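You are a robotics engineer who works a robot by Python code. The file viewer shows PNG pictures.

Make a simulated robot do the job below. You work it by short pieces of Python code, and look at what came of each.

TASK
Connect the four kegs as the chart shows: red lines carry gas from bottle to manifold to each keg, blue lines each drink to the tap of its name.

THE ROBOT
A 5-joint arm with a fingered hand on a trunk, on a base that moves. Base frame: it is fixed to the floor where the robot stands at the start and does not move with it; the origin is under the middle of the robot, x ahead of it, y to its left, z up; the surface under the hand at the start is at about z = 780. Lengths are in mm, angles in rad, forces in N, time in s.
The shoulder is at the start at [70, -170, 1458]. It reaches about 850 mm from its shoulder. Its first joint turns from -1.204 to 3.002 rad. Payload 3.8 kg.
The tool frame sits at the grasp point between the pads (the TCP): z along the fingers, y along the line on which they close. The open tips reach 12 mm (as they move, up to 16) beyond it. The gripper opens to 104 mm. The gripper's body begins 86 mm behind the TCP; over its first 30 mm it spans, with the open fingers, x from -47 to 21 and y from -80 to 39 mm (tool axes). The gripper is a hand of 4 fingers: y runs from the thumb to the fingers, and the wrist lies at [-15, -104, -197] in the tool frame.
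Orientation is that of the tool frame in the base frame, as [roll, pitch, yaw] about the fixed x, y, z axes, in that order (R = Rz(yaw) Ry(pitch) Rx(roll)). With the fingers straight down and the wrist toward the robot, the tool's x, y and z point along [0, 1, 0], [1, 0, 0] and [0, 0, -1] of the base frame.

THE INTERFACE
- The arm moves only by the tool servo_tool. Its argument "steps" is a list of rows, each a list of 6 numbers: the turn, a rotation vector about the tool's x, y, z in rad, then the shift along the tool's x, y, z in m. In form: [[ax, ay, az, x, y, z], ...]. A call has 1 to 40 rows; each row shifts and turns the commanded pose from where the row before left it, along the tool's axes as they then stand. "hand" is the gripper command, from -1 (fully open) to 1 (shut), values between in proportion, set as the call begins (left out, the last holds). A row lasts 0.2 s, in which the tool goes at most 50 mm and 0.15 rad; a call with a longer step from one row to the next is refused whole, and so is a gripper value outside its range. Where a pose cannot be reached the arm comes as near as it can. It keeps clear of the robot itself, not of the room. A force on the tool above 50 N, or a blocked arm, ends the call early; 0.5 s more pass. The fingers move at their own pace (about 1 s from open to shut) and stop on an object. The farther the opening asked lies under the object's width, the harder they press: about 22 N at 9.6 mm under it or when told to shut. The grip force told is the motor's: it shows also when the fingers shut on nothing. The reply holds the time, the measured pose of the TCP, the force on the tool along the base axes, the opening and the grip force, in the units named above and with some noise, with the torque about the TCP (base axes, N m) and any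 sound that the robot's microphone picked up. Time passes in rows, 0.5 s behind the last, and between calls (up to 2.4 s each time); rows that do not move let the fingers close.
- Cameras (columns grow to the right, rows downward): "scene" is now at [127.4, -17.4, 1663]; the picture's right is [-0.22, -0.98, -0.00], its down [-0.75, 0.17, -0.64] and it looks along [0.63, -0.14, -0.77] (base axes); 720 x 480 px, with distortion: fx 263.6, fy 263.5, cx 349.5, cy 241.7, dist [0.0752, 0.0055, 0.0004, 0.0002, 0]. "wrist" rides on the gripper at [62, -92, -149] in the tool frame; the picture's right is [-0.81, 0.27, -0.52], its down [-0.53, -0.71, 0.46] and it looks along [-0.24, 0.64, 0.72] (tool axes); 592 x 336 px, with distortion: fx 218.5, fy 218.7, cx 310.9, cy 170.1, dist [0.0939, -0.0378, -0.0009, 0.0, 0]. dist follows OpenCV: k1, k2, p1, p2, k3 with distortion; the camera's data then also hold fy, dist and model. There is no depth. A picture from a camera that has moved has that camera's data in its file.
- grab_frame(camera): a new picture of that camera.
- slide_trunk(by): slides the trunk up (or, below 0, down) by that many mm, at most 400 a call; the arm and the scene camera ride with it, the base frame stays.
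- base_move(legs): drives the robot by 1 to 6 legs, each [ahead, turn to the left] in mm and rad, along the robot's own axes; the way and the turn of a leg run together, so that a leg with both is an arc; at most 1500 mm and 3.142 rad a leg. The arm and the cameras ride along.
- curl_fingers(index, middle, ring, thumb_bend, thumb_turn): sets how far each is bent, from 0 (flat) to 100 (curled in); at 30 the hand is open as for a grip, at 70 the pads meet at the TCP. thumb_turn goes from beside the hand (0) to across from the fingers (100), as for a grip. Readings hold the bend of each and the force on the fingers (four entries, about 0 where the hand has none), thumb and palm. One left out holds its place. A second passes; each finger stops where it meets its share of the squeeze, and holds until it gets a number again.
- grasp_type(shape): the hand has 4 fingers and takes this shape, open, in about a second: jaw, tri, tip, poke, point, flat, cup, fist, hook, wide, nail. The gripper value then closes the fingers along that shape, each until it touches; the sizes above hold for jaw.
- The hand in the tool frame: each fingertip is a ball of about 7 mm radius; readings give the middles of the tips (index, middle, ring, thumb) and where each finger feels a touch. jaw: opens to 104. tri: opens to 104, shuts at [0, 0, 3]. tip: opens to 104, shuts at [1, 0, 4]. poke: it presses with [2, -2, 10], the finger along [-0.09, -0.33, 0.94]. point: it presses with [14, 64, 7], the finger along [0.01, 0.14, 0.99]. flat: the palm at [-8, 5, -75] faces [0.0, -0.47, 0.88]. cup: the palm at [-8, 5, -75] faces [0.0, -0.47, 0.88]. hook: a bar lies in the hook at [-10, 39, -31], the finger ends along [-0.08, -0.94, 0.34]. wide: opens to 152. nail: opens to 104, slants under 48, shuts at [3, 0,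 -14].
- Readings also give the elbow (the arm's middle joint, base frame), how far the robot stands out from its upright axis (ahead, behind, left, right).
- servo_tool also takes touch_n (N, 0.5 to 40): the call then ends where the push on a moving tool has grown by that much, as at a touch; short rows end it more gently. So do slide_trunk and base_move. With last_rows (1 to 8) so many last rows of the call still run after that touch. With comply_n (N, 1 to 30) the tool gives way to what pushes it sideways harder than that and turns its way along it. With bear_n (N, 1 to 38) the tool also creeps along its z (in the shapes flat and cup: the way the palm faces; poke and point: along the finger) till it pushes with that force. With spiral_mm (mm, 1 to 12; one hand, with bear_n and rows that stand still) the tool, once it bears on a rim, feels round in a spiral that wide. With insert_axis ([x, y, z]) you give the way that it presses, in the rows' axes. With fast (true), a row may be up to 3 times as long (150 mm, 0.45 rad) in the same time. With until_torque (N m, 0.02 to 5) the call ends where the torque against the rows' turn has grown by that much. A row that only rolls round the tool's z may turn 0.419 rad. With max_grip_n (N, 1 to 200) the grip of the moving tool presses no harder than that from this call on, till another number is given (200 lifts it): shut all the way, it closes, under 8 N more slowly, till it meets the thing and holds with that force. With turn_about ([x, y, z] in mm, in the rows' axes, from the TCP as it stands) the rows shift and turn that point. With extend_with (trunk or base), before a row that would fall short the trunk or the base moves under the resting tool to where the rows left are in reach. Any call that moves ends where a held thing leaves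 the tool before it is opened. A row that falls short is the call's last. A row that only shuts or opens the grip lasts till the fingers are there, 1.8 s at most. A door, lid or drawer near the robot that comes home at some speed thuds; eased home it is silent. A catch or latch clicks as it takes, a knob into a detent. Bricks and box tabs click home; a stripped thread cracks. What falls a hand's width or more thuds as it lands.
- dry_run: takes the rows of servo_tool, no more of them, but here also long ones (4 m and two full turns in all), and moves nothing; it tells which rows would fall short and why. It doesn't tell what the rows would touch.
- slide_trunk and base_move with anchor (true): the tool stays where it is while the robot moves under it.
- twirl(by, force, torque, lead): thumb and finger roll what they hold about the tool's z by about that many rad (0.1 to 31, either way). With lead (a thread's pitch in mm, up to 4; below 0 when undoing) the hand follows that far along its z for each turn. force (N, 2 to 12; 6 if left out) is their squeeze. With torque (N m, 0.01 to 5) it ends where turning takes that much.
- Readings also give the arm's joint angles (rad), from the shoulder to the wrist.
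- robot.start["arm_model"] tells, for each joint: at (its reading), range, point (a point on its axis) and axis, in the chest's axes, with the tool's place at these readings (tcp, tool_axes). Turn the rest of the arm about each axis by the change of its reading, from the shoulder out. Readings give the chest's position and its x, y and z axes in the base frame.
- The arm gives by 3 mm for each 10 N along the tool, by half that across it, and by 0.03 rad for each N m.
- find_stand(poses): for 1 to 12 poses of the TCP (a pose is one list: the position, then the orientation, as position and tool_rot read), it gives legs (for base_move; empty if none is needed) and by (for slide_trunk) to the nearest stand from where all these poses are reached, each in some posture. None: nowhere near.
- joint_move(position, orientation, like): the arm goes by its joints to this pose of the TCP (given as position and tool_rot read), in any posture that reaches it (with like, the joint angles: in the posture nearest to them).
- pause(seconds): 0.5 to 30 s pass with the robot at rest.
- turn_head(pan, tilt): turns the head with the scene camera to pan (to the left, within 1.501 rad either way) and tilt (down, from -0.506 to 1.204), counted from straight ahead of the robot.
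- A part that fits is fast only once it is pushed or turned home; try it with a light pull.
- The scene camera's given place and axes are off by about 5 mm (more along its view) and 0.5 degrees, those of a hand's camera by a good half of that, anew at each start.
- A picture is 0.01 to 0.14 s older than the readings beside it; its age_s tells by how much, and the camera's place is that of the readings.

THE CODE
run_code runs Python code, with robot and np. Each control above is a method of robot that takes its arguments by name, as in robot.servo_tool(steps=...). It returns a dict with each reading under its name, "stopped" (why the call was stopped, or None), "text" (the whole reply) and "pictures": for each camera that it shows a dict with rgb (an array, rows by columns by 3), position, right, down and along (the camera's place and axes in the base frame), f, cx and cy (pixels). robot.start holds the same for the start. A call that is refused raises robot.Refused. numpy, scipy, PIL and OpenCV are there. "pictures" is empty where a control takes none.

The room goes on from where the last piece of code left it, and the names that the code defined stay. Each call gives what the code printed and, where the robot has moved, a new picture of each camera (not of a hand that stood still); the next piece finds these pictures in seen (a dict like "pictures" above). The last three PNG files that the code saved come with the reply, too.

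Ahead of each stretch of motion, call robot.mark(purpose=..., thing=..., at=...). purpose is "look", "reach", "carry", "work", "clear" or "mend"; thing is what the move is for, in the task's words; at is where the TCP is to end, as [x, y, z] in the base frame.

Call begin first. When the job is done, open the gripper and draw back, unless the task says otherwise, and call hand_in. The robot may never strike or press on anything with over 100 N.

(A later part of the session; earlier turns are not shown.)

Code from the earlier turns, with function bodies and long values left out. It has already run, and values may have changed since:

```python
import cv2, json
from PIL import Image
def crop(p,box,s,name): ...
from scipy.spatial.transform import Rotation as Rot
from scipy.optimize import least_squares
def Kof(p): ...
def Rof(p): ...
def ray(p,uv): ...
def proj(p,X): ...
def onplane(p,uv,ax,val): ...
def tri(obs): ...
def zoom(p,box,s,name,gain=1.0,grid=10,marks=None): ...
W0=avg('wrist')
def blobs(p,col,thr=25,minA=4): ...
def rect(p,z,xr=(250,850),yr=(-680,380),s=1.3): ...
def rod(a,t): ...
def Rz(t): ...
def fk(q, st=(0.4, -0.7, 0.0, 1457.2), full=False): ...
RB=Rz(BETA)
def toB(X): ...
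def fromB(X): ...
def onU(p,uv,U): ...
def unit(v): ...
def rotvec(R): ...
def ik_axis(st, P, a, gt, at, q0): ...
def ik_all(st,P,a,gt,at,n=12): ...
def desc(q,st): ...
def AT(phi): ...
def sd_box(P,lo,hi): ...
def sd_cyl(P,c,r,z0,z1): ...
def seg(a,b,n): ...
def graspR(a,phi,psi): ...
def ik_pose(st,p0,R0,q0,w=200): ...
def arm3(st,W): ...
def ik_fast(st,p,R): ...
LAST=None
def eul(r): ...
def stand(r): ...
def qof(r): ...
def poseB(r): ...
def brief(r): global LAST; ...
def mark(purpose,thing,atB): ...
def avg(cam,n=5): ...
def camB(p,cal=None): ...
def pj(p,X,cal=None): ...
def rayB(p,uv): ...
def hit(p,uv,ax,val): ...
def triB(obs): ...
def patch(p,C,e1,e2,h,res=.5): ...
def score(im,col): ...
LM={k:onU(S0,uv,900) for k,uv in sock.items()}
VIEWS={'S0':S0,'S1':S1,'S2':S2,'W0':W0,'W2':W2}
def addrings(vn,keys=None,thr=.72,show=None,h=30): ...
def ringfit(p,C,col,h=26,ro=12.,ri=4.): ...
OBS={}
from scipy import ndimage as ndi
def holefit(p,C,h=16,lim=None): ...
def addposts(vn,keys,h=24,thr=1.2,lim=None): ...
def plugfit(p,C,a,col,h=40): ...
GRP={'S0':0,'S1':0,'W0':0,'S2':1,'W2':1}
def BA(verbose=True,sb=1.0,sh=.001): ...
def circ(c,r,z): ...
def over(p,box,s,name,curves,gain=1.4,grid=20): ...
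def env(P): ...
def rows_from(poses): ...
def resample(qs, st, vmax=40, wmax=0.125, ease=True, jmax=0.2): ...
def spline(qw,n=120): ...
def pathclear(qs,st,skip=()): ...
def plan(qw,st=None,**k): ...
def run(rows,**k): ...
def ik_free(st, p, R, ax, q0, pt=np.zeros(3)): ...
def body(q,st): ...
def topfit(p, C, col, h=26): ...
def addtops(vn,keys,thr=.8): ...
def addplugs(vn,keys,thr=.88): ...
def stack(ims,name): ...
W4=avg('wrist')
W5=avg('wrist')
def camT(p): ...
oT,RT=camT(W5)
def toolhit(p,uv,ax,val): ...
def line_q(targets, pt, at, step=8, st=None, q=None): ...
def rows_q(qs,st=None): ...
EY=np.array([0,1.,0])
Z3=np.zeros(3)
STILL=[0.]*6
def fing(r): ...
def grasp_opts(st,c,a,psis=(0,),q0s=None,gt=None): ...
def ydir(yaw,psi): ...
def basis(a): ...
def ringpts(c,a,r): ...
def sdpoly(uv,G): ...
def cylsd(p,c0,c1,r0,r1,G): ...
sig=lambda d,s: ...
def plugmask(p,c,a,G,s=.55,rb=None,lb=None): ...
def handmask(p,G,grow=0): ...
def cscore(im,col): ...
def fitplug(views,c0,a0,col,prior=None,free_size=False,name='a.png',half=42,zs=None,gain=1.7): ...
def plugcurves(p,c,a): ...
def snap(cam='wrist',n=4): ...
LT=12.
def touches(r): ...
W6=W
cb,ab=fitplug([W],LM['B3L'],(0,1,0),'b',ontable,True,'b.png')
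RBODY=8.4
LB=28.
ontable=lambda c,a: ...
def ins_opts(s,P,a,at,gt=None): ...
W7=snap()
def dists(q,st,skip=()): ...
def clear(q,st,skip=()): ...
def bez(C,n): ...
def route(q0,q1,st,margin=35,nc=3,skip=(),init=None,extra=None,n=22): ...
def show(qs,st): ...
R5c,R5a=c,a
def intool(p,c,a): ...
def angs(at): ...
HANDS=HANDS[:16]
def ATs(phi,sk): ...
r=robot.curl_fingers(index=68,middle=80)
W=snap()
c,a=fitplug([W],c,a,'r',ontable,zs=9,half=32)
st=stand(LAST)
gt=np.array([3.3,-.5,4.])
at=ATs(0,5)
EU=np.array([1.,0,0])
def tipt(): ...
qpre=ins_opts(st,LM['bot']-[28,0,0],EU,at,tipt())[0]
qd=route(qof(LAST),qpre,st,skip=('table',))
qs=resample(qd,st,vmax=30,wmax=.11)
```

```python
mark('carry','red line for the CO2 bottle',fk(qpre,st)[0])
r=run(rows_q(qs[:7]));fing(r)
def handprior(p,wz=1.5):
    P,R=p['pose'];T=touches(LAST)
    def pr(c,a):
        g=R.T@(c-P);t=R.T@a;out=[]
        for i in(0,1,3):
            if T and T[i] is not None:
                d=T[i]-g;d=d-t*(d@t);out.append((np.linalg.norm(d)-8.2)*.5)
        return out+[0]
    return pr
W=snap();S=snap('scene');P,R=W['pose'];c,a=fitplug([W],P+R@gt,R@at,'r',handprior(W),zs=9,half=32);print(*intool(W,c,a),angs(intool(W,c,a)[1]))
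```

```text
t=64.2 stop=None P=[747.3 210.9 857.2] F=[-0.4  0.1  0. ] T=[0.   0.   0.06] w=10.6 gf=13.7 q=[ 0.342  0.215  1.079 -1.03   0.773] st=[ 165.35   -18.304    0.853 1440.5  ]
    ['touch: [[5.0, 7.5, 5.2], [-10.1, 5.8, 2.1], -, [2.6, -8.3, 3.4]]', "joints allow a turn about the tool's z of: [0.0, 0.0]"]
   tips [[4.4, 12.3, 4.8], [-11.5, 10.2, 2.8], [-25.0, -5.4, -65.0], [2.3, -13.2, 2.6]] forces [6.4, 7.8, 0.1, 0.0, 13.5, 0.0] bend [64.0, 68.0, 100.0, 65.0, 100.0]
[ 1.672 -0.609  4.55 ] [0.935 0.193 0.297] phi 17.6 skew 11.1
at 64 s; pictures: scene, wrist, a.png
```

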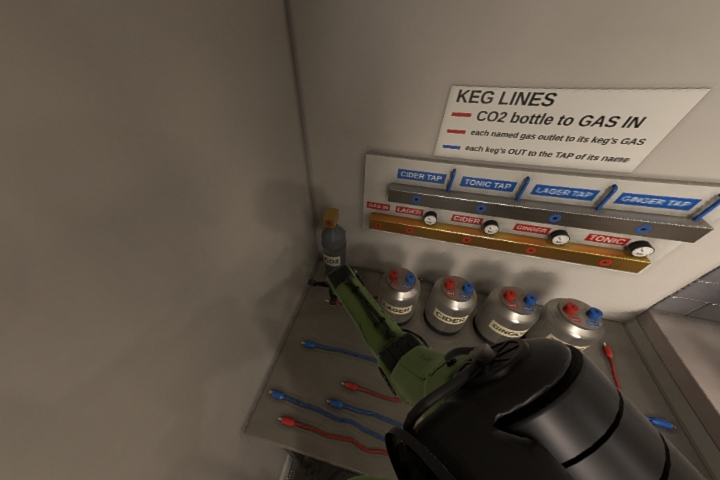

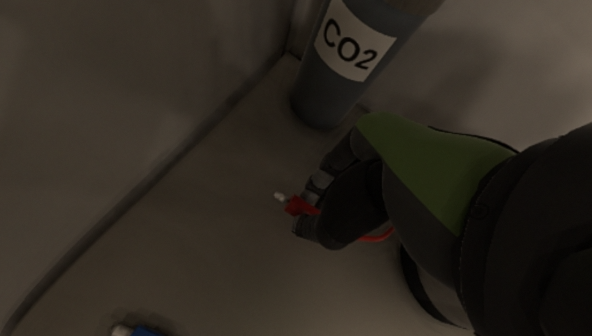

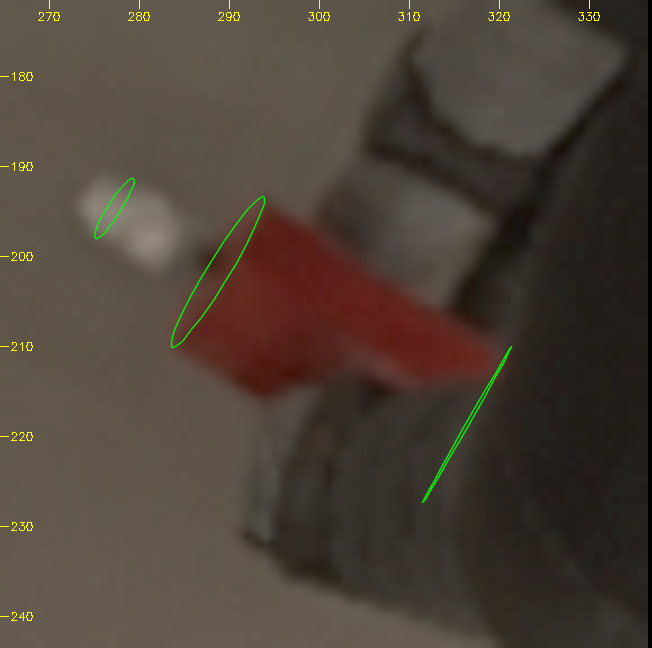

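```python
def handprior(p,w=6,phi0=None,wphi=.25):
    P,R=p['pose'];T=touches(LAST)
    def pr(c,a):
        g=R.T@(c-P);t=R.T@a;out=[];n=unit(EY-t*t[1])
        for i,s in((0,1),(1,1),(3,-1)):
            if T and T[i] is not None: out.append(((T[i]-g)@n-s*8.0)*w)
        if phi0 is not None: out.append((np.degrees(np.arctan2(t[2],t[0]))-phi0)*wphi)
        return out+[0]
    return pr
c,a=fitplug([W],P+R@gt,R@at,'r',handprior(W),name=None);print(*intool(W,c,a),angs(intool(W,c,a)[1]))
qd=route(qof(LAST),qpre,st,skip=('table',));qs=resample(qd,st,vmax=32,wmax=.12);show(qs,st)
r=run(rows_q(qs));fing(r)
W=snap();S=snap('scene');P,R=W['pose'];c,a=fitplug([W],P+R@gt,R@at,'r',handprior(W),zs=9,half=32);print(*intool(W,c,a),angs(intool(W,c,a)[1]));print(c+a*26,a,LM['bot'])
cs=plugcurves(W,c,a)+[ringpts(LM['bot'],EU,12)]
i1=over(W,(220,150,340,260),6,None,cs);uv=pj(S,LM['bot']);i2=over(S,(uv[0]-40,uv[1]-30,uv[0]+70,uv[1]+102),5,None,cs);Image.fromarray(np.hstack([i1,i2[:660]])).save('b.png')
```

```text
[ 2.543 -0.739  4.102] [0.972 0.117 0.203] phi 11.8 skew 6.7
15 rows (30, 'lwall', 26, 15) [[747, 210, 858], [760, 217, 881], [774, 226, 913], [787, 234, 946], [799, 240, 981], [811, 244, 1017], [820, 248, 1055], [824, 254, 1089]]
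t=67.8 stop=None P=[ 823.8  253.7 1093.5] F=[-0.9 -0.3 -0.3] T=[-0.02 -0.03  0.02] w=10.6 gf=13.9 q=[ 0.901  0.253  0.962 -1.929  2.143] st=[ 165.177  -18.528    0.853 1440.5  ]
    ['touch: [[5.1, 8.2, 5.1], [-9.7, 6.0, 3.1], -, [2.1, -8.3, 2.3]]', "joints allow a turn about the tool's z of: [0.0, 0.0]"]
   tips [[4.4, 12.3, 4.8], [-11.5, 10.2, 2.8], [-25.0, -5.4, -65.0], [2.3, -13.2, 2.6]] forces [6.4, 7.8, 0.0, 0.0, 13.3, 0.0] bend [64.0, 68.0, 100.0, 65.0, 100.0]
[5.785 0.203 4.369] [0.974 0.142 0.178] phi 10.4 skew 8.2
[ 855.129  257.014 1085.066] [ 0.983  0.038 -0.182] [ 881.657  258.254 1091.775]
at 68 s; pictures: scene, wrist, a.png, b.png
```

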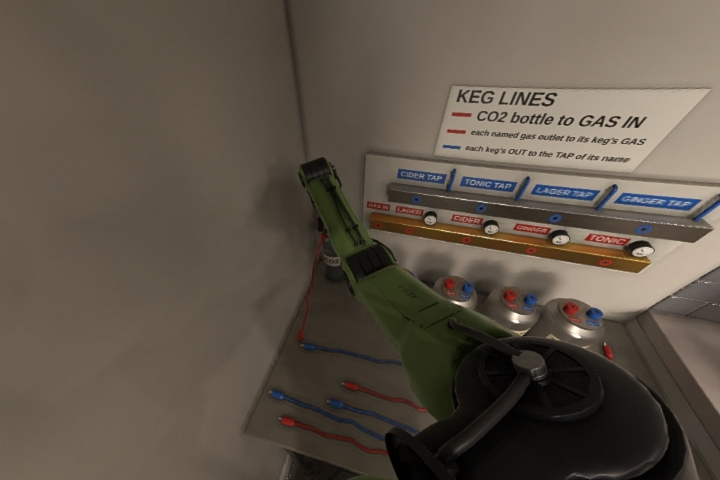

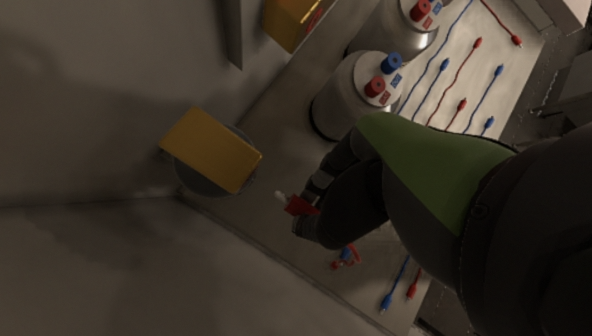

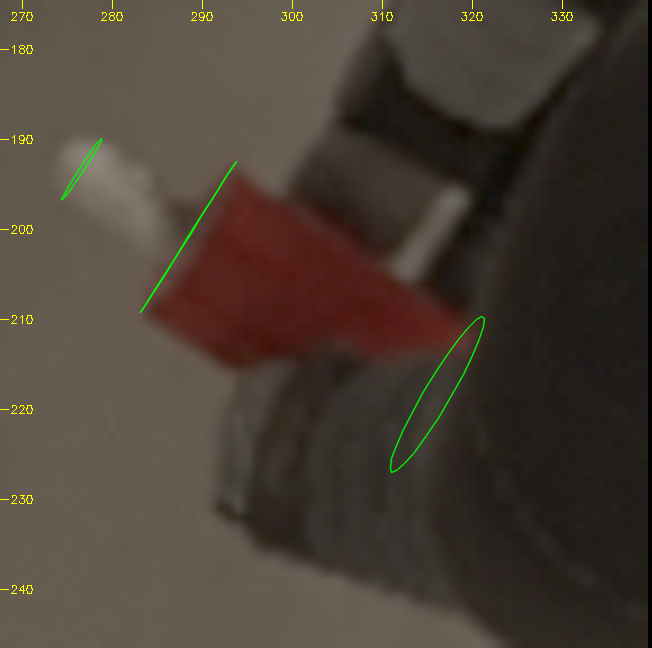

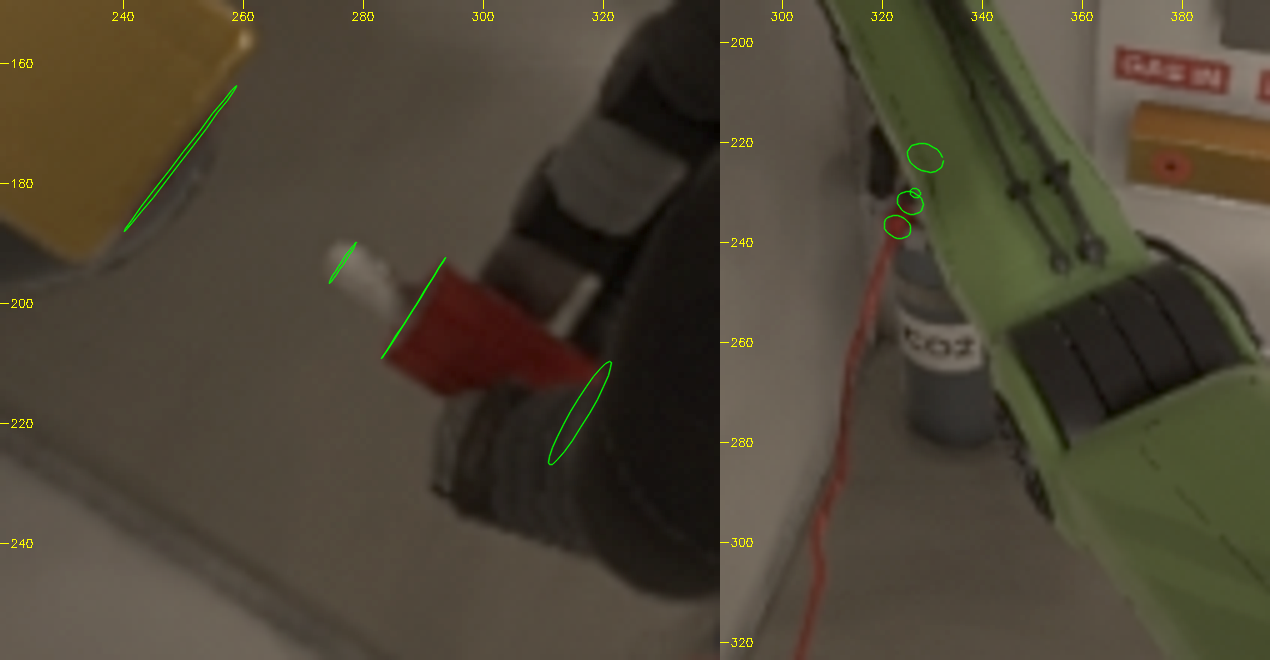

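```python
def alpha(im,col):
    im=im.astype(float);d=im[...,0]-im[...,1] if col=='r' else im[...,2]-im[...,0]*.85
    sc=cscore(im,col);lo,hi=(.10,.26) if col=='r' else (-.05,.12)
    core=sc>hi;out=sc<lo
    if core.sum()<4: return np.clip((sc-lo)/(hi-lo),0,1)
    fg=ndi.maximum_filter(np.where(core,d,-99),5);w=ndi.gaussian_filter(out*1.,2)+1e-9;bg=ndi.gaussian_filter(np.where(out,d,0),2)/w
    al=np.where(fg>-99,np.clip((d-bg)/np.maximum(fg*.9-bg,5),0,1),0)
    return np.where(ndi.binary_erosion(core,iterations=2),1,al)
def fitplug(views,c0,a0,col,prior=None,free_size=False,name='a.png',half=42,zs=None,gain=1.7,grow=0):
    c0=np.array(c0,float);a0=unit(a0);b1,b2=basis(a0);D=[]
    for p in views:
        uv=pj(p,c0);o,_=camB(p);h=int(np.clip(half*p['f']/np.linalg.norm(c0-o),12,70));H,Wd=p['rgb'].shape[:2]
        x0,y0,x1,y1=max(0,int(uv[0])-h),max(0,int(uv[1])-h),min(Wd,int(uv[0])+h),min(H,int(uv[1])+h)
        G=np.stack(np.meshgrid(np.arange(x0,x1),np.arange(y0,y1)),-1).astype(float)
        D.append((p,G,alpha(p['rgb'][y0:y1,x0:x1],col),1-handmask(p,G,grow),(x0,y0,x1,y1)))
    un=lambda x:(c0+x[:3],unit(a0+x[3]*b1/30+x[4]*b2/30))
    def f(x,s,Ws):
        c,a=un(x);res=[]
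        for (p,G,ob,w,_),ww in zip(D,Ws):
            ob2=ndi.gaussian_filter(ob,(s-.55)*1.7) if s>.6 else ob
            res.append(((plugmask(p,c,a,G,s,*((RBODY+x[5],LB+x[6]) if free_size else ()))-ob2)*w*ww).ravel())
        res.append(x[:5]*.02)
        if prior: res.append(np.atleast_1d(prior(c,a)))
        return np.concatenate(res)
    x=np.zeros(7 if free_size else 5)
    for s,rad in((2.,99),(1.,5),(.5,3)):
        c,a=un(x);Ws=[(cylsd(p,c-a*(LB/2+3),c+a*(LB/2+2),RBODY,RBODY,G)<rad).astype(float) for p,G,*_ in D]
        o=least_squares(f,x,args=(s,Ws),loss='soft_l1',f_scale=.4,max_nfev=25);x=o.x
    c,a=un(x);fitplug.cost=o.cost;fitplug.D=D
    if free_size: print('size',RBODY+x[5],LB+x[6])
    if name:
        ims=[over(p,box,zs or 480/(box[3]-box[1]),None,plugcurves(p,c,a),gain,10) for p,G,ob,w,box in D]
        hh=max(i.shape[0] for i in ims);Image.fromarray(np.hstack([np.pad(i,((0,hh-i.shape[0]),(0,4),(0,0))) for i in ims])).save(name)
    return c,a
print(fitplug([W6],R5c,R5a,'r',ontable,True,None));print(fitplug([W4,W5],(940,74,788),(0,1,0),'r',ontable,True,None));print(fitplug([W6],cb,ab,'b',ontable,True,None))
W=snap(n=10);P,R=W['pose']
for phi in(0,4,8,12,16):
    c,a=fitplug([W],P+R@gt,R@at,'r',handprior(W,phi0=phi,wphi=3),name=None,half=32);print(phi,*intool(W,c,a),angs(intool(W,c,a)[1]),round(fitplug.cost,2),'tip',c+a*26)
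p,G,ob,w,box=fitplug.D[0]
c,a=fitplug([W],P+R@gt,R@at,'r',handprior(W),half=32,zs=9)
m=plugmask(p,c,a,G);Image.fromarray(cv2.resize((np.dstack([ob,m,(1-w)*.5])*255).astype(np.uint8),None,fx=8,fy=8,interpolation=0)).save('b.png')
```

```text
size 8.040308739330541 27.54157987534543
(array([694.173, 178.276, 787.997]), array([-0.791,  0.612, -0.007]))
size 7.854589411756263 28.083939595516696
(array([939.867,  74.15 , 787.383]), array([-0.002,  1.   , -0.   ]))
size 8.305839281776658 29.462814408556834
(array([612.452, 255.265, 788.018]), array([-0.043,  0.999, -0.   ]))
0 [5.084 0.112 6.05 ] [0.991 0.137 0.001] phi 0.0 skew 7.9 3.42 tip [ 854.848  255.797 1087.748]
4 [5.145 0.144 5.791] [0.987 0.143 0.069] phi 4.0 skew 8.2 2.45 tip [ 854.842  256.359 1086.32 ]
8 [5.296 0.198 5.578] [0.98  0.147 0.138] phi 8.0 skew 8.4 2.35 tip [ 854.805  256.944 1084.861]
12 [5.056 0.234 5.385] [0.967 0.154 0.205] phi 12.0 skew 8.9 2.9 tip [ 854.249  257.437 1083.351]
16 [4.66  0.297 5.263] [0.948 0.166 0.271] phi 16.0 skew 9.5 3.62 tip [ 853.411  257.797 1081.73 ]
at 68 s; pictures: a.png, b.png
```

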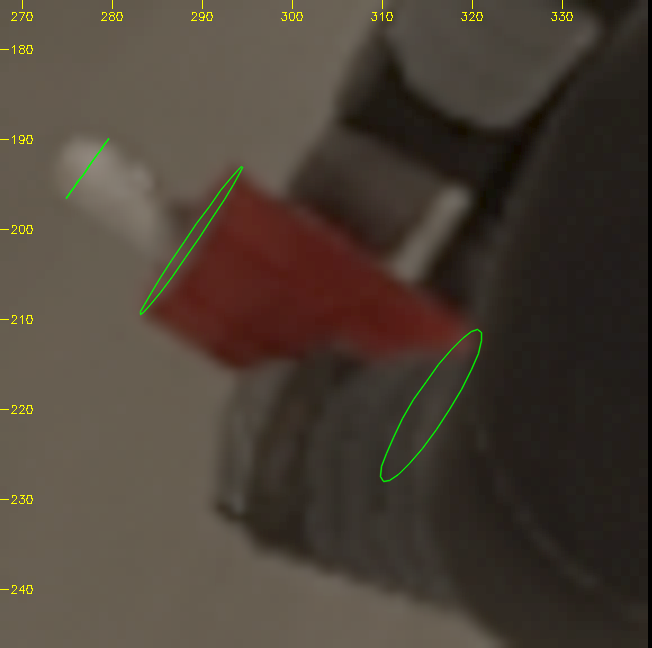

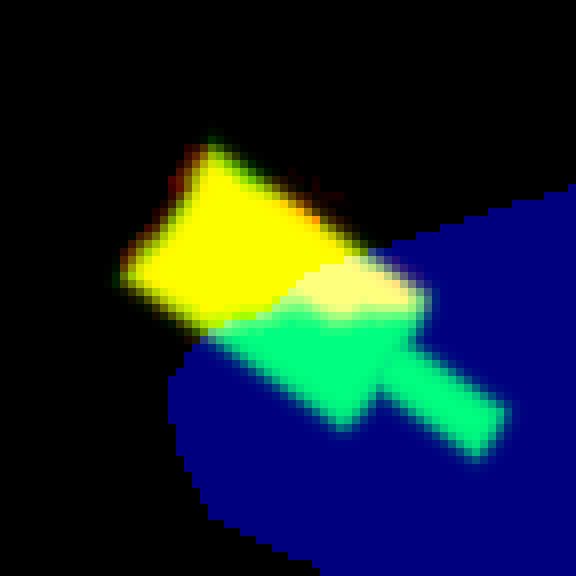

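```python
RBODY=8.;LT=14.
c,a=fitplug([W],P+R@gt,R@at,'r',handprior(W),half=32,name=None,grow=-3);gt,at=intool(W,c,a);print(gt,at,angs(at))
NW=unit([1,-.006,0])
def tipnow(r=None): P,R=poseB(r or LAST);return P+R@tipt(),R@at
def approach(sock,ax,d0=8,d1=-12,touch=3,thing=''):
    st=stand(LAST);q1=line_q([(sock-ax*d0,ax)],tipt(),at,5);q2=line_q([(sock-ax*d1,ax)],tipt(),at,2.,q=q1[-1])
    qs=np.vstack([q1,q2[1:]]);print('clear',pathclear(qs,st),qs[-1]);mark('work',thing,fk(qs[-1],st)[0])
    r=run(rows_q(qs),touch_n=touch);t,aa=tipnow();print('   tip-sock',(t-sock).round(1),aa);fing(r);return r
r=approach(LM['bot'],NW,thing='CO2 bottle socket')
def look(sock,ax,col,name='a.png',prior=True,**k):
    W=snap();P,R=W['pose'];c,a=fitplug([W],P+R@gt,R@at,col,handprior(W,**k) if prior else None,half=32,name=None,grow=-3);g2,a2=intool(W,c,a)
    print('   in hand',g2.round(1),angs(a2),'tip-sock',(c+a*(LB/2+LT)-sock).round(1),a.round(3),'cost',round(fitplug.cost,1))
    over(W,(240,155,345,250),8,name,plugcurves(W,c,a)+[ringpts(sock,ax,12)],1.7,10);return g2,a2
look(LM['bot'],NW,'r')
```

```text
[5.451 0.192 5.142] [0.978 0.144 0.151] phi 8.8 skew 8.3
clear (20, 'bottle', 18, 15) [ 0.855  0.282  1.022 -1.773  2.193]
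t=70.8 stop=stopped in row 12: the force on the tool changed by as much as was asked; the commanded pose now lies on the row's line, as far along as the tool got P=[ 850.4  258.1 1095.5] F=[-1.5 -0.2 -0.3] T=[ 0.02 -0.01 -0.03] w=10.6 gf=14.1 q=[ 0.824  0.272  1.087 -1.803  2.208] st=[ 164.755  -18.38     0.853 1440.5  ]
    ['touch: [[4.1, 7.2, 5.5], [-10.1, 5.7, 2.8], -, [0.9, -7.7, 3.8]]', "joints allow a turn about the tool's z of: [0.0, 0.0]", "stopped in row 12: the force on the tool changed by as much as was asked; the commanded pose now lies on the row's line, as far along as the tool got"]
   tip-sock [2.9 2.5 0.6] [ 1.    -0.006  0.002]
   tips [[4.4, 12.3, 4.8], [-11.5, 10.2, 2.8], [-25.0, -5.4, -65.0], [0.5, -13.0, 2.8]] forces [6.4, 8.4, 0.0, 0.1, 13.8, 0.1] bend [64.0, 68.0, 100.0, 65.0, 100.0]
   in hand [ 2.9 -1.   0.7] phi 5.9 skew 6.0 tip-sock [-0.6  1.2  6.1] [0.998 0.001 0.067] cost 11.0
at 71 s; pictures: scene, wrist, a.png
```

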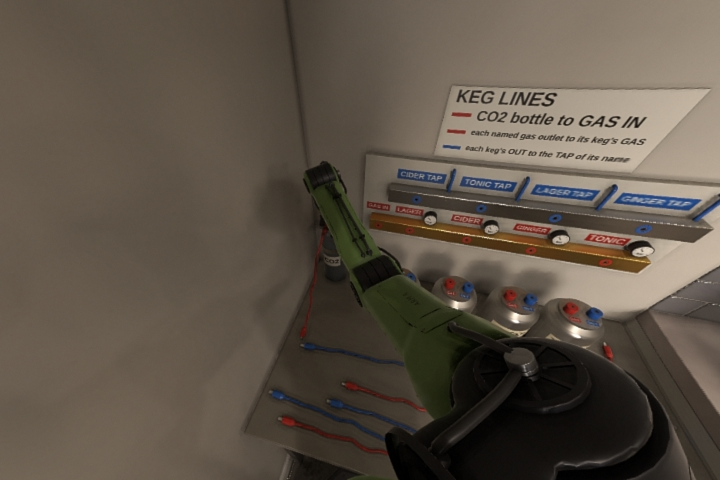

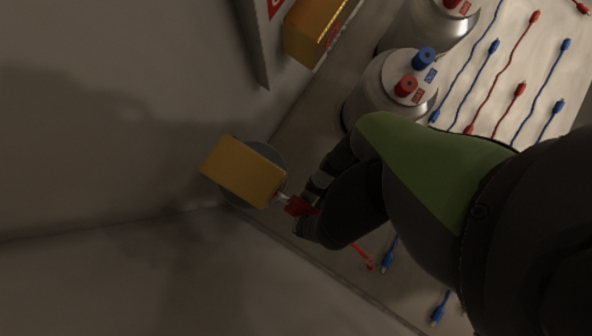

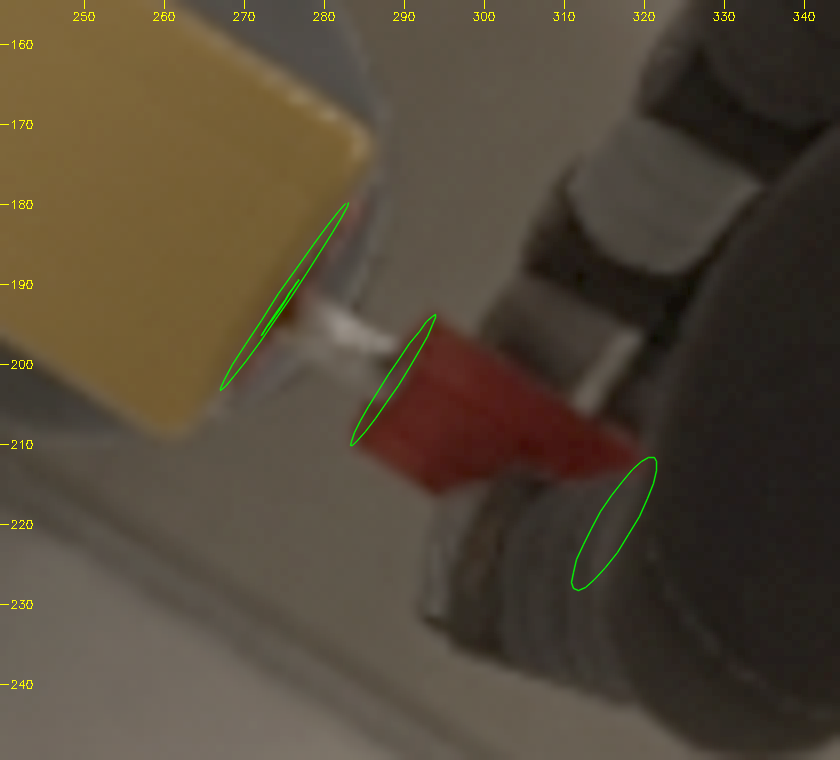

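```python
t0,_=tipnow()
r=robot.servo_tool(steps=[STILL]*5,bear_n=14,spiral_mm=5,insert_axis=[float(v) for v in at]);brief(r);fing(r)
t,aa=tipnow();print('tip-sock',(t-LM['bot']).round(1),'moved',(t-t0).round(1))
look(LM['bot'],NW,'r')
```

```text
t=83.2 stop=stopped in row 5: it sank and bears again, or is held from two sides; the commanded pose is now the measured one P=[ 867.3  251.9 1083. ] F=[-4.4  1.6 -0.3] T=[ 0.01 -0.12  0.08] w=10.5 gf=14.9 q=[ 0.799  0.3    1.066 -1.682  2.073] st=[ 162.608  -18.15     0.853 1439.9  ]
    ['mean force: [-7.75, -0.05, -1.68]', 'touch: [[2.4, 2.1, 3.7], [-12.3, 8.8, 3.3], -, [-6.9, -12.4, 1.9]]', "out of reach, approached as far as the arm can: row 5 (row 5: the arm can't take that pose from this posture; short by 0.0 mm and 0.0 rad)", "joints allow a turn about the tool's z of: [0.0, 0.0]", 'the tool went since the first touch: [16.6, -8.7, -10.2]', 'stopped in row 5: it sank and bears again, or is held from two sides; the commanded pose is now the measured one']
   tips [[3.8, 5.3, 3.4], [-11.8, 13.1, 4.4], [-25.0, -5.4, -65.0], [-8.8, -15.6, 1.5]] forces [4.8, 8.7, 0.1, 0.1, 16.9, 0.0] bend [70.0, 66.0, 100.0, 64.0, 100.0]
tip-sock [19.3  0.7 -9.5] moved [ 16.4  -1.8 -10.1]
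   in hand [-1.9 -6.   0.5] phi -15.4 skew -28.2 tip-sock [-0.   9.4 11.9] [0.636 0.39  0.666] cost 23.1
at 83 s; pictures: scene, wrist, a.png
```

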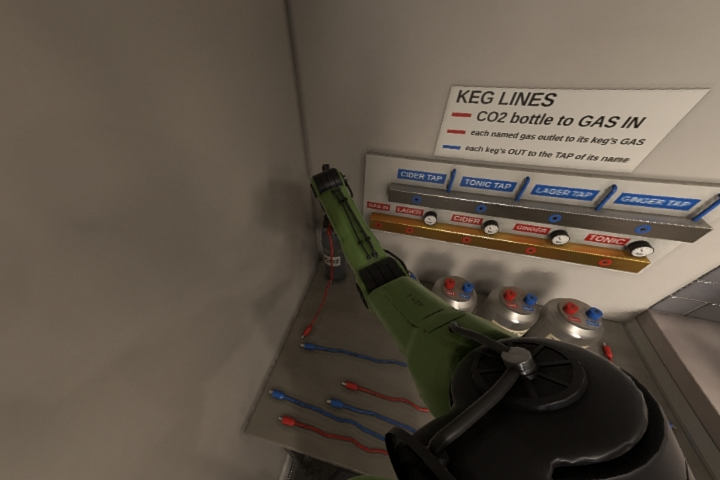

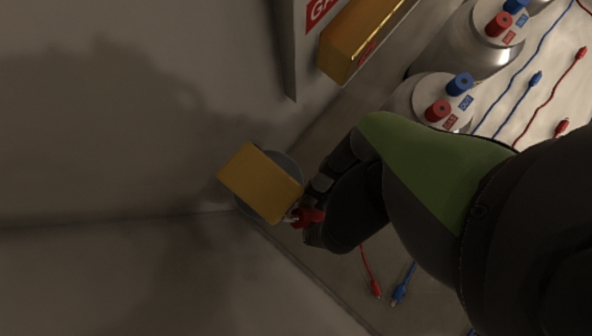

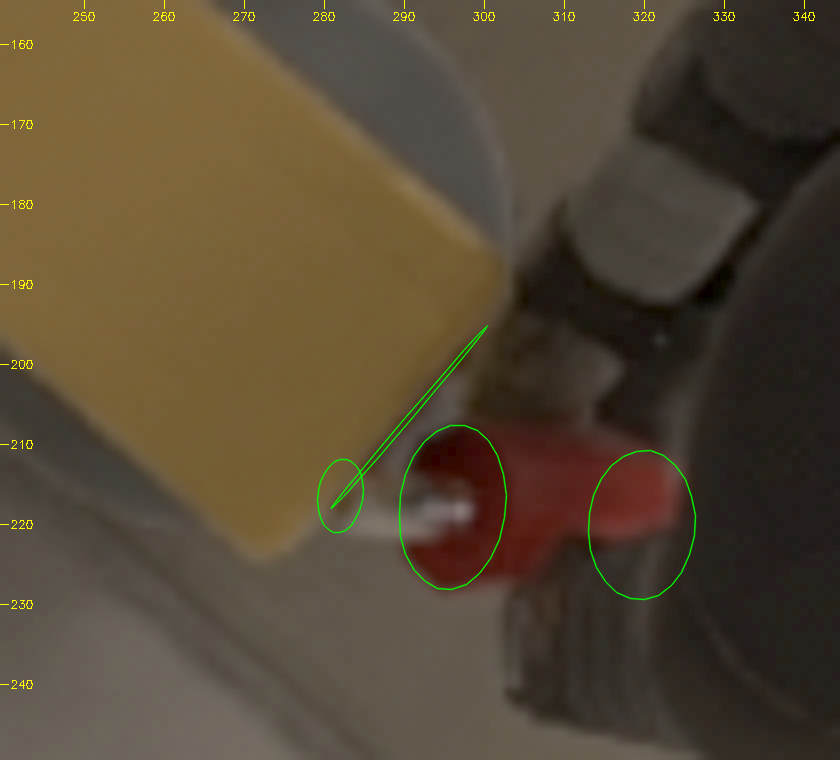

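```python
st=stand(LAST);P,R=poseB(LAST)
qs=line_q([(P+[-12,2,5],None),(P+[-32,4,10],None)],Z3,at,6)
mark('mend','red line for the CO2 bottle',P+[-32,4,10])
r=run(rows_q(qs));fing(r)
g2,a2=look(LM['bot'],NW,'r')
```

```text
t=85.1 stop=None P=[ 839.   253.5 1094.6] F=[-0.6  0.2 -1.7] T=[0.03 0.03 0.01] w=10.6 gf=13.1 q=[ 0.731  0.276  1.244 -1.794  2.107] st=[ 164.557  -18.406    0.853 1440.   ]
    ['touch: [[3.6, 5.0, 4.1], [-9.8, 4.8, 2.6], -, [-0.5, -11.0, 2.8]]', "joints allow a turn about the tool's z of: [0.0, 0.0]"]
   tips [[4.6, 8.8, 4.4], [-12.3, 9.6, 3.3], [-25.0, -5.4, -65.0], [-1.0, -15.5, 3.1]] forces [7.1, 6.8, 0.0, 0.0, 12.5, 0.0] bend [67.0, 69.0, 100.0, 64.0, 100.0]
   in hand [ 1.9 -3.   3.6] phi 1.0 skew 1.0 tip-sock [-14.3   4.2   9. ] [0.957 0.15  0.25 ] cost 8.3
at 86 s; pictures: scene, wrist, a.png
```

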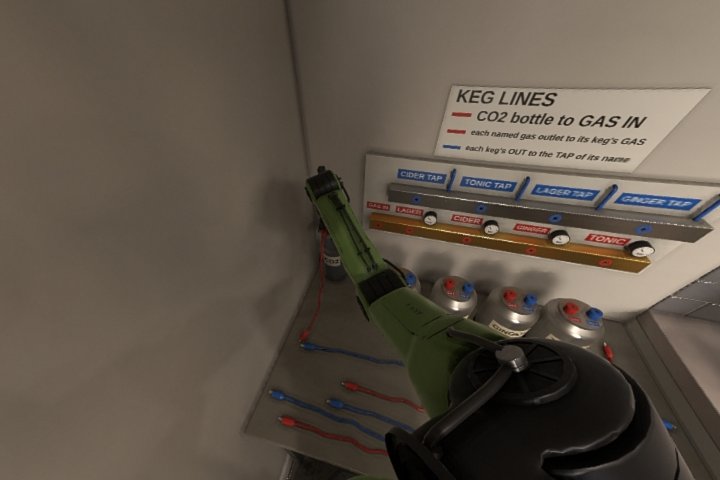

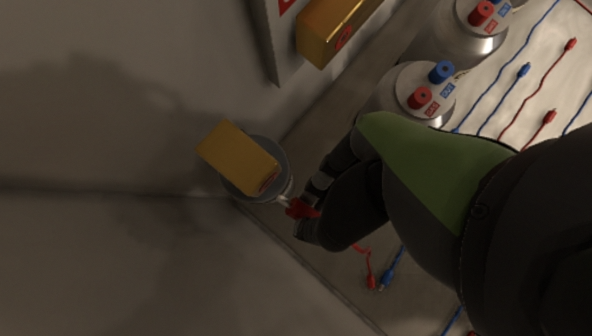

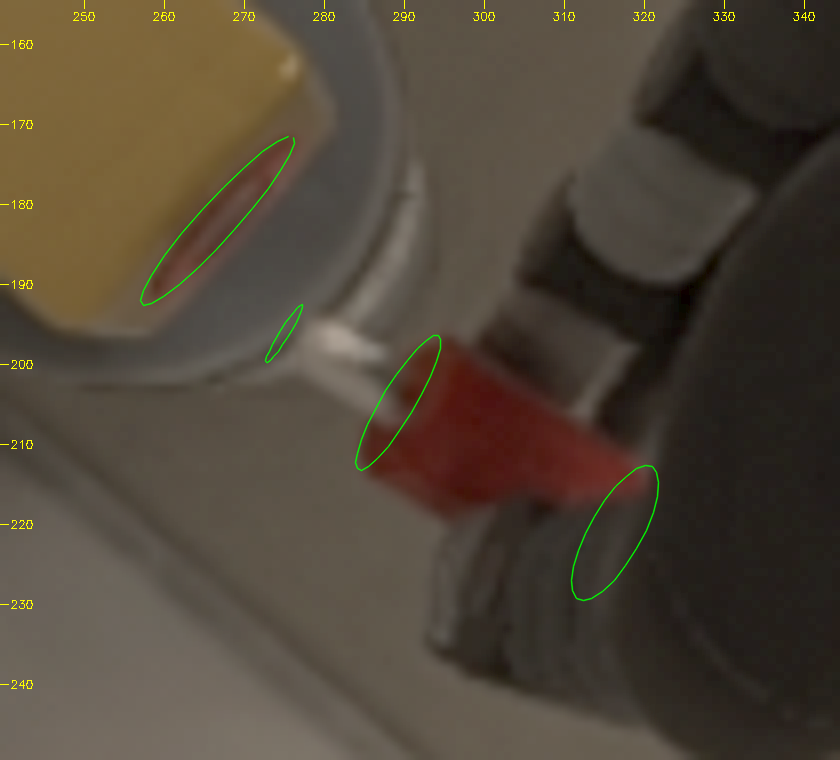

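```python
def settle(n=5):
    global LAST
    rs=[robot.pause(seconds=.5) for _ in range(n)];T=[touches(r) for r in rs];LAST=rs[-1]
    Tm=[None if any((not t) or t[i] is None for t in T) else np.mean([t[i] for t in T],0) for i in range(4)]
    Ps=np.array([poseB(r)[0] for r in rs]);Rm=Rot.from_matrix([poseB(r)[1] for r in rs]).mean().as_matrix()
    settle.raw=(T,Ps,[r['tool_rot'] for r in rs]);return Tm,Ps.mean(0),Rm
Tm,Pm,Rm=settle(5);print(Tm);[print(t) for t in settle.raw[0]];print(settle.raw[1],settle.raw[2])
W=snap(n=8);S=snap('scene',8)
print([robot.grab_frame(camera='wrist')['pictures']['wrist']['position'] for _ in range(3)])
o,Rc=camB(W);Rt=Rc@RT.T;print('tool from camera',o-Rt@oT,np.degrees(rotvec(Rm.T@Rt)),Pm)
uv=pj(S,LM['bot']);P,R=W['pose']
over(S,(uv[0]-30,uv[1]-20,uv[0]+30,uv[1]+40),12,'a.png',plugcurves(S,P+R@g2,R@a2)+[ringpts(LM['bot'],EU,12)],1.6,10)
```

```text
[array([3.98, 5.2 , 4.84]), array([-9.9 ,  4.96,  2.82]), None, array([ -0.14, -11.14,   3.12])]
[array([4.5, 4.9, 4.5]), array([-10.3,   4.8,   3. ]), None, array([ -0.8, -11. ,   3.2])]
[array([4.3, 5.3, 4.9]), array([-9.6,  4.2,  2.6]), None, array([  0. , -11.3,   3.4])]
[array([3.6, 5.3, 4.9]), array([-10.6,   5.7,   2.9]), None, array([ -0.6, -11.5,   3. ])]
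[array([3.6, 4.6, 5.4]), array([-9.4,  5.3,  2.6]), None, array([  0.2, -11.5,   3.2])]
[array([3.9, 5.9, 4.5]), array([-9.6,  4.8,  3. ]), None, array([  0.5, -10.4,   2.8])]
[[ 839.121  253.726 1094.3  ]
 [ 839.233  253.639 1094.3  ]
 [ 839.233  253.639 1094.3  ]
 [ 839.233  253.639 1094.3  ]
 [ 839.233  253.639 1094.3  ]] [[-2.573, -0.275, 0.034], [-2.573, -0.275, 0.034], [-2.573, -0.275, 0.034], [-2.573, -0.275, 0.034], [-2.573, -0.275, 0.034]]
[array([ 876.4,  143.7, 1280.3]), array([ 876.4,  143.7, 1280.3]), array([ 876.4,  143.7, 1280.3])]
tool from camera [ 839.876  254.345 1095.139] [ 0.088 -0.088 -0.119] [ 839.211  253.656 1094.3  ]
at 88 s; pictures: scene, wrist, a.png
```

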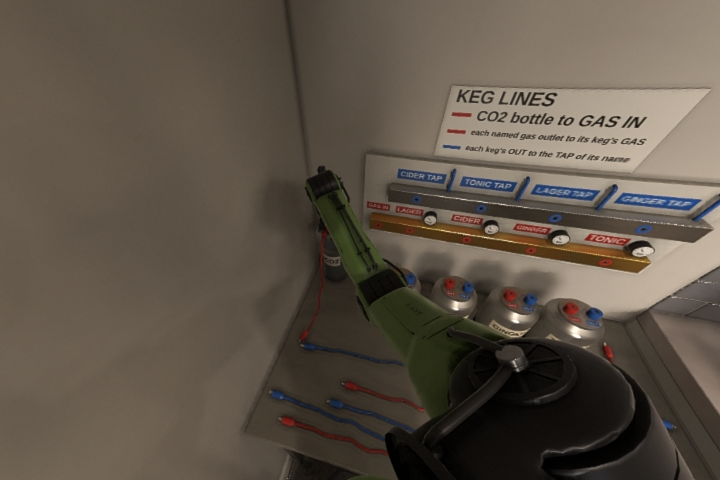

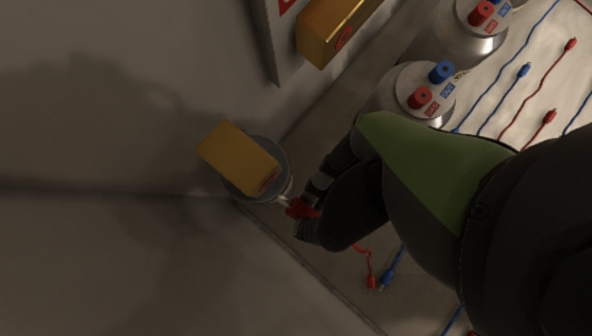

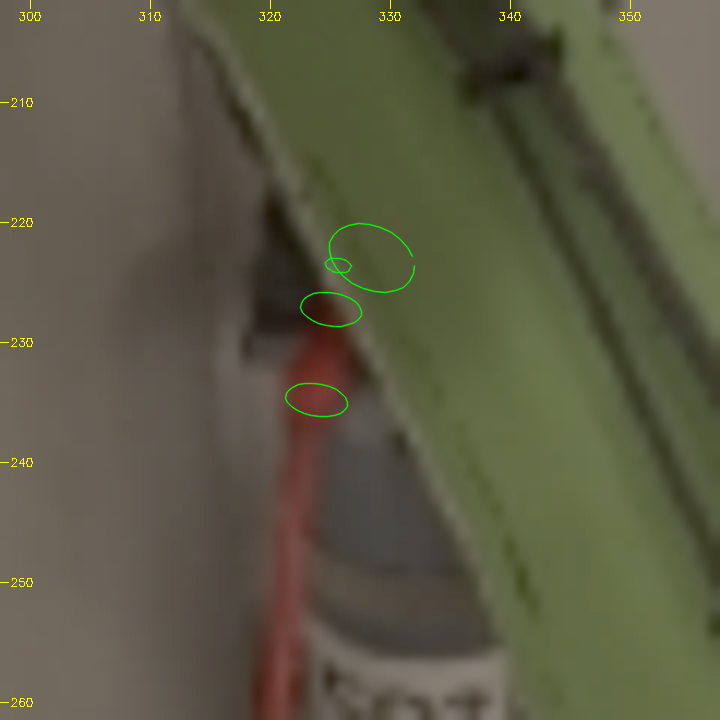

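```python
def ringimg(p,C,col,ax=None):
    # ring centre by silhouette fit in the image itself (for slant views)
    ax=NW if ax is None else ax;uv=pj(p,ringpts(C,ax,12));lo=np.floor(uv.min(0)-7).astype(int).clip(0);hi=np.ceil(uv.max(0)+7).astype(int)
    im=p['rgb'][lo[1]:hi[1],lo[0]:hi[0]].astype(float);G=np.stack(np.meshgrid(np.arange(im.shape[1])+lo[0],np.arange(im.shape[0])+lo[1]),-1).astype(float)
    d=(im[...,0]-1.25*im[...,1]+.2*im[...,2]) if col=='r' else im[...,2]-im[...,0];ui=pj(p,ringpts(C,ax,5.5))
    def f(x):
        so=sdpoly(uv+x,G);m=sig(so,.6)*(1-sig(sdpoly(ui+x,G),.6));w=sig(so-2.5,.5);A=np.c_[m.ravel(),np.ones(m.size)]*w.ravel()[:,None];b=(d*w).ravel()
        co=np.linalg.lstsq(A,b,rcond=None)[0];f.co=co;f.r2=1-((A@co-b)**2).sum()/(((d-np.average(d,weights=w**2))*w)**2).sum();return A@co-b
    best=None
    for x0 in[(i,j) for i in(-2,0,2) for j in(-2,0,2)]:
        o=least_squares(f,np.array(x0,float),bounds=(-4,4));f(o.x)
        if f.co[0]>0 and(best is None or f.r2>best[1]): best=(o.x,f.r2)
    return (pj(p,C)+best[0],best[1]) if best else (None,0)
W8=W;VIEWS['W8']=W8;GRP['W8']=3
for k in('bot','gasin'):
    u,s=ringimg(W8,LM[k],'r');print(k,u-pj(W8,LM[k]),s);OBS['W8',k]=u
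ims=[addtops('W8',['kLg','kLo','kCg','kCo'])];stack(ims,'b.png')
_BA_src=None
d,byv=BA(1);print(byv['W8'],d['W8'].round(2).tolist())
def handprior(p,w=8,phi0=None,wphi=.25,T=None):
    P,R=p['pose'];T=T or touches(LAST)
    def pr(c,a):
        g=R.T@(c-P);t=R.T@a;out=[];n=unit(EY-t*t[1])
        for i,s in((0,1),(1,1),(3,-1)):
            if T and T[i] is not None: out.append(((T[i]-g)@n-s*8.1)*w)
        if phi0 is not None: out.append((np.degrees(np.arctan2(t[2],t[0]))-phi0)*wphi)
        return out+[0]
    return pr
def snap(cam='wrist',n=5):
    p=avg(cam,n);p['pose']=poseB(LAST);p['tips']=LAST['fingertips']
    if cam=='wrist':   # tie the tool pose to the camera, so in-hand results carry no pose noise
        R0=RB.T@Rof(p);Rt=R0@CAMR.T;p['pose']=(toB(p['position'])-Rt@CAMO,Rt)
    return p
_v=[(W5,W5['pose']),(W6,W6['pose']),(W7,W7['pose']),(W8,W8['pose']),(W0,poseB(robot.start))]
CAMO=np.mean([R.T@(toB(p['position'])-P) for p,(P,R) in _v],0);CAMR=Rot.from_matrix([R.T@RB.T@Rof(p) for p,(P,R) in _v]).mean().as_matrix();print(CAMO,[(R.T@(toB(p['position'])-P)).round(1) for p,(P,R) in _v])
gt,at=g2,a2
g2,a2=look(LM['bot'],NW,'r',T=Tm)
```

```text
bot [ 0.992 -0.34 ] 0.7863720540884553
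gasin [ 1.437 -0.105] 0.9365548175033369
cal [0.377 0.441 0.234] [ 1.621 -0.386 -3.291] [-0.175 -0.296  0.191] [ 1.811  1.033 -3.073]
sd  [0.052 0.067 0.041] [0.966 0.873 0.68 ] [0.061 0.063 0.046] [0.606 0.491 0.391]
G [[-0.2882, 0.0818, -0.0], [-0.0954, 0.1908, -0.0002], [0.1182, 0.4421, -0.0003], [0.2654, -0.7509, 0.0002]]
{'S0': 0.14, 'S1': 0.16, 'S2': 0.13, 'S3': 0.11, 'S4': 0.11, 'S5': 0.1, 'S7': 0.07, 'W0': 0.17, 'W2': 0.18, 'W3': 0.24, 'W4': 0.15, 'W5': 0.13, 'W7': 0.12, 'W8': 0.15}
bot [ 881.3  257.5 1090.9] [0.8 0.7 0.8]
gC [ 919.  -167.2 1082.7] [0.8 0.7 0.6]
gG [ 918.1 -337.7 1082.7] [0.8 0.8 0.6]
gL [ 920.3    3.2 1082.7] [0.8 0.7 0.6]
gT [ 917.  -507.5 1082.7] [1.  0.9 0.6]
gasin [ 920.7  102.1 1082.7] [0.7 0.7 0.6]
kCg [ 821.9 -143.7  990.4] [0.7 0.7 0.7]
kCo [ 821.  -196.   990.5] [0.8 0.8 0.7]
kGg [ 823.6 -309.   990.5] [0.9 0.8 0.7]
kGo [ 823.2 -361.   990.5] [0.8 0.8 0.7]
kLg [812.   25.6 990.5] [0.7 0.7 0.6]
kLo [811.9 -26.3 990.6] [0.7 0.7 0.6]
kTg [ 820.4 -455.8  990.5] [0.8 0.9 0.7]
kTo [ 819.8 -507.3  990.5] [0.8 1.3 0.7]
tC [ 920.1    2.5 1202.6] [0.8 0.7 0.6]
tG [ 916.6 -507.5 1202.6] [1.  0.9 0.6]
tL [ 917.5 -337.6 1202.7] [0.8 0.7 0.5]
tT [ 918.9 -167.6 1202.6] [0.8 0.7 0.6]
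['bot', 'gasin', 'kCg', 'kLg', 'kLo'] [[0.02, -0.06], [-0.16, -0.08], [0.19, 0.19], [0.11, 0.03], [-0.03, 0.3]]
[  61.496  -92.312 -149.126] [array([  61.2,  -92.2, -148.7]), array([  61.4,  -90.6, -147.6]), array([  62. ,  -93.8, -149.8]), array([  61.8,  -93. , -149.2]), array([  61. ,  -92. , -150.3])]
   in hand [ 1.4 -3.   4.1] phi 1.1 skew 1.0 tip-sock [-14.    5.9   9.4] [0.957 0.153 0.247] cost 6.3
at 88 s; pictures: b.png, a.png
```

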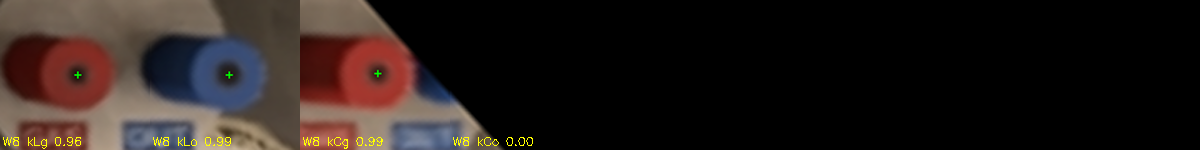

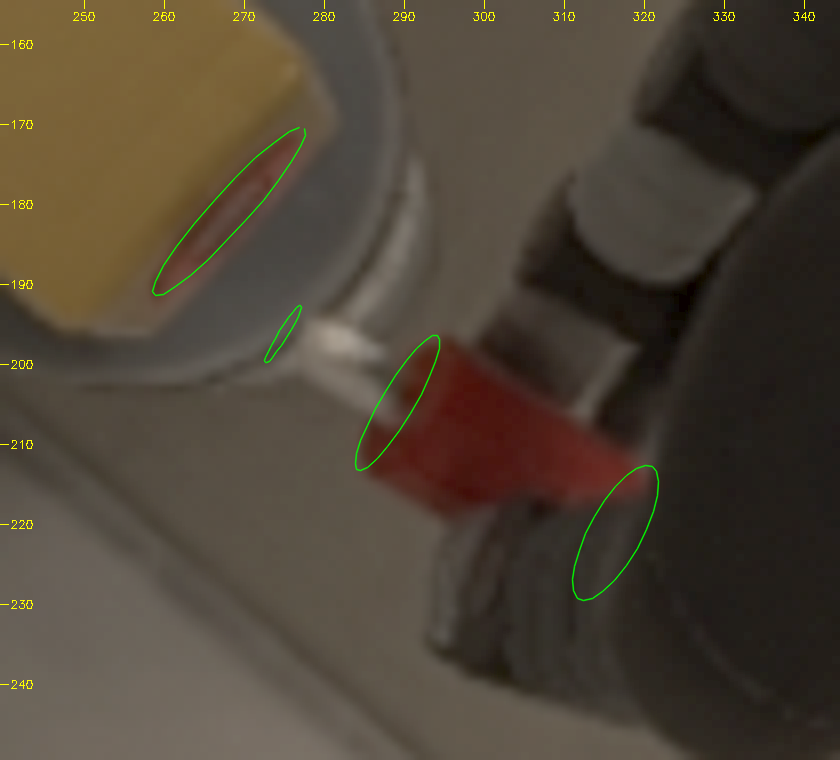

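```python
VIS={}
def look(sock,ax,col,name='a.png',nT=3,ring=True,box=(240,155,345,250),**k):
    global gt,at
    T=settle(nT)[0] if nT else None
    W=snap();P,R=W['pose'];c,a=fitplug([W],P+R@gt,R@at,col,handprior(W,T=T,**k),half=32,name=None,grow=-3);gt,at=intool(W,c,a)
    tip=c+a*(LB/2+LT);VIS['tip']=tip;VIS['off']=tipnow()[0]-tip;VIS['W']=W;VIS['T']=T;VIS['a']=a
    print('   in hand',gt.round(1),angs(at),'tip-sock',(tip-sock).round(1),a.round(3),'cost',round(fitplug.cost,1),'pose-vis',VIS['off'].round(1))
    over(W,box,8,name,plugcurves(W,c,a)+[ringpts(sock,ax,12),ringpts(sock,ax,4)],1.7,10)
def tipto(targets,ax,step=4,off=None):
    off=VIS['off'] if off is None else off
    return line_q([(np.array(t)+off,ax) for t in targets],tipt(),at,step)
gt,at=g2,a2;VIS['off']=tipnow()[0]-(LM['bot']+[-14,5.9,9.4])
B=LM['bot'];st=stand(LAST)
qs=tipto([B-NW*12,B-NW*6],NW,3);print(qs[-1],pathclear(qs,st),VIS['off']);mark('work','CO2 bottle socket',fk(qs[-1],st)[0])
r=run(rows_q(qs));look(B,NW,'r')
```

```text
[ 0.997  0.266  0.76  -1.846  2.195] (29, 'lwall', 26, 5) [-0.156 -0.571 -0.534]
t=89.9 stop=None P=[ 845.3  255.3 1092.4] F=[-0.3  0.5  0.7] T=[ 0.03 -0.01 -0.04] w=10.6 gf=12.7 q=[ 1.004  0.265  0.747 -1.84   2.199] st=[ 164.742  -18.281    0.853 1440.   ]
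    ['touch: [[4.5, 5.2, 5.0], [-10.7, 4.6, 3.1], -, [0.2, -10.6, 3.1]]', "joints allow a turn about the tool's z of: [0.0, 0.0]"]
   in hand [ 1.8 -3.1  2.8] phi -1.1 skew -0.1 tip-sock [-5.8 -0.2  0.7] [ 0.999 -0.01   0.042] cost 6.8 pose-vis [-0.4  1.4  0.8]
at 91 s; pictures: scene, wrist, a.png
```

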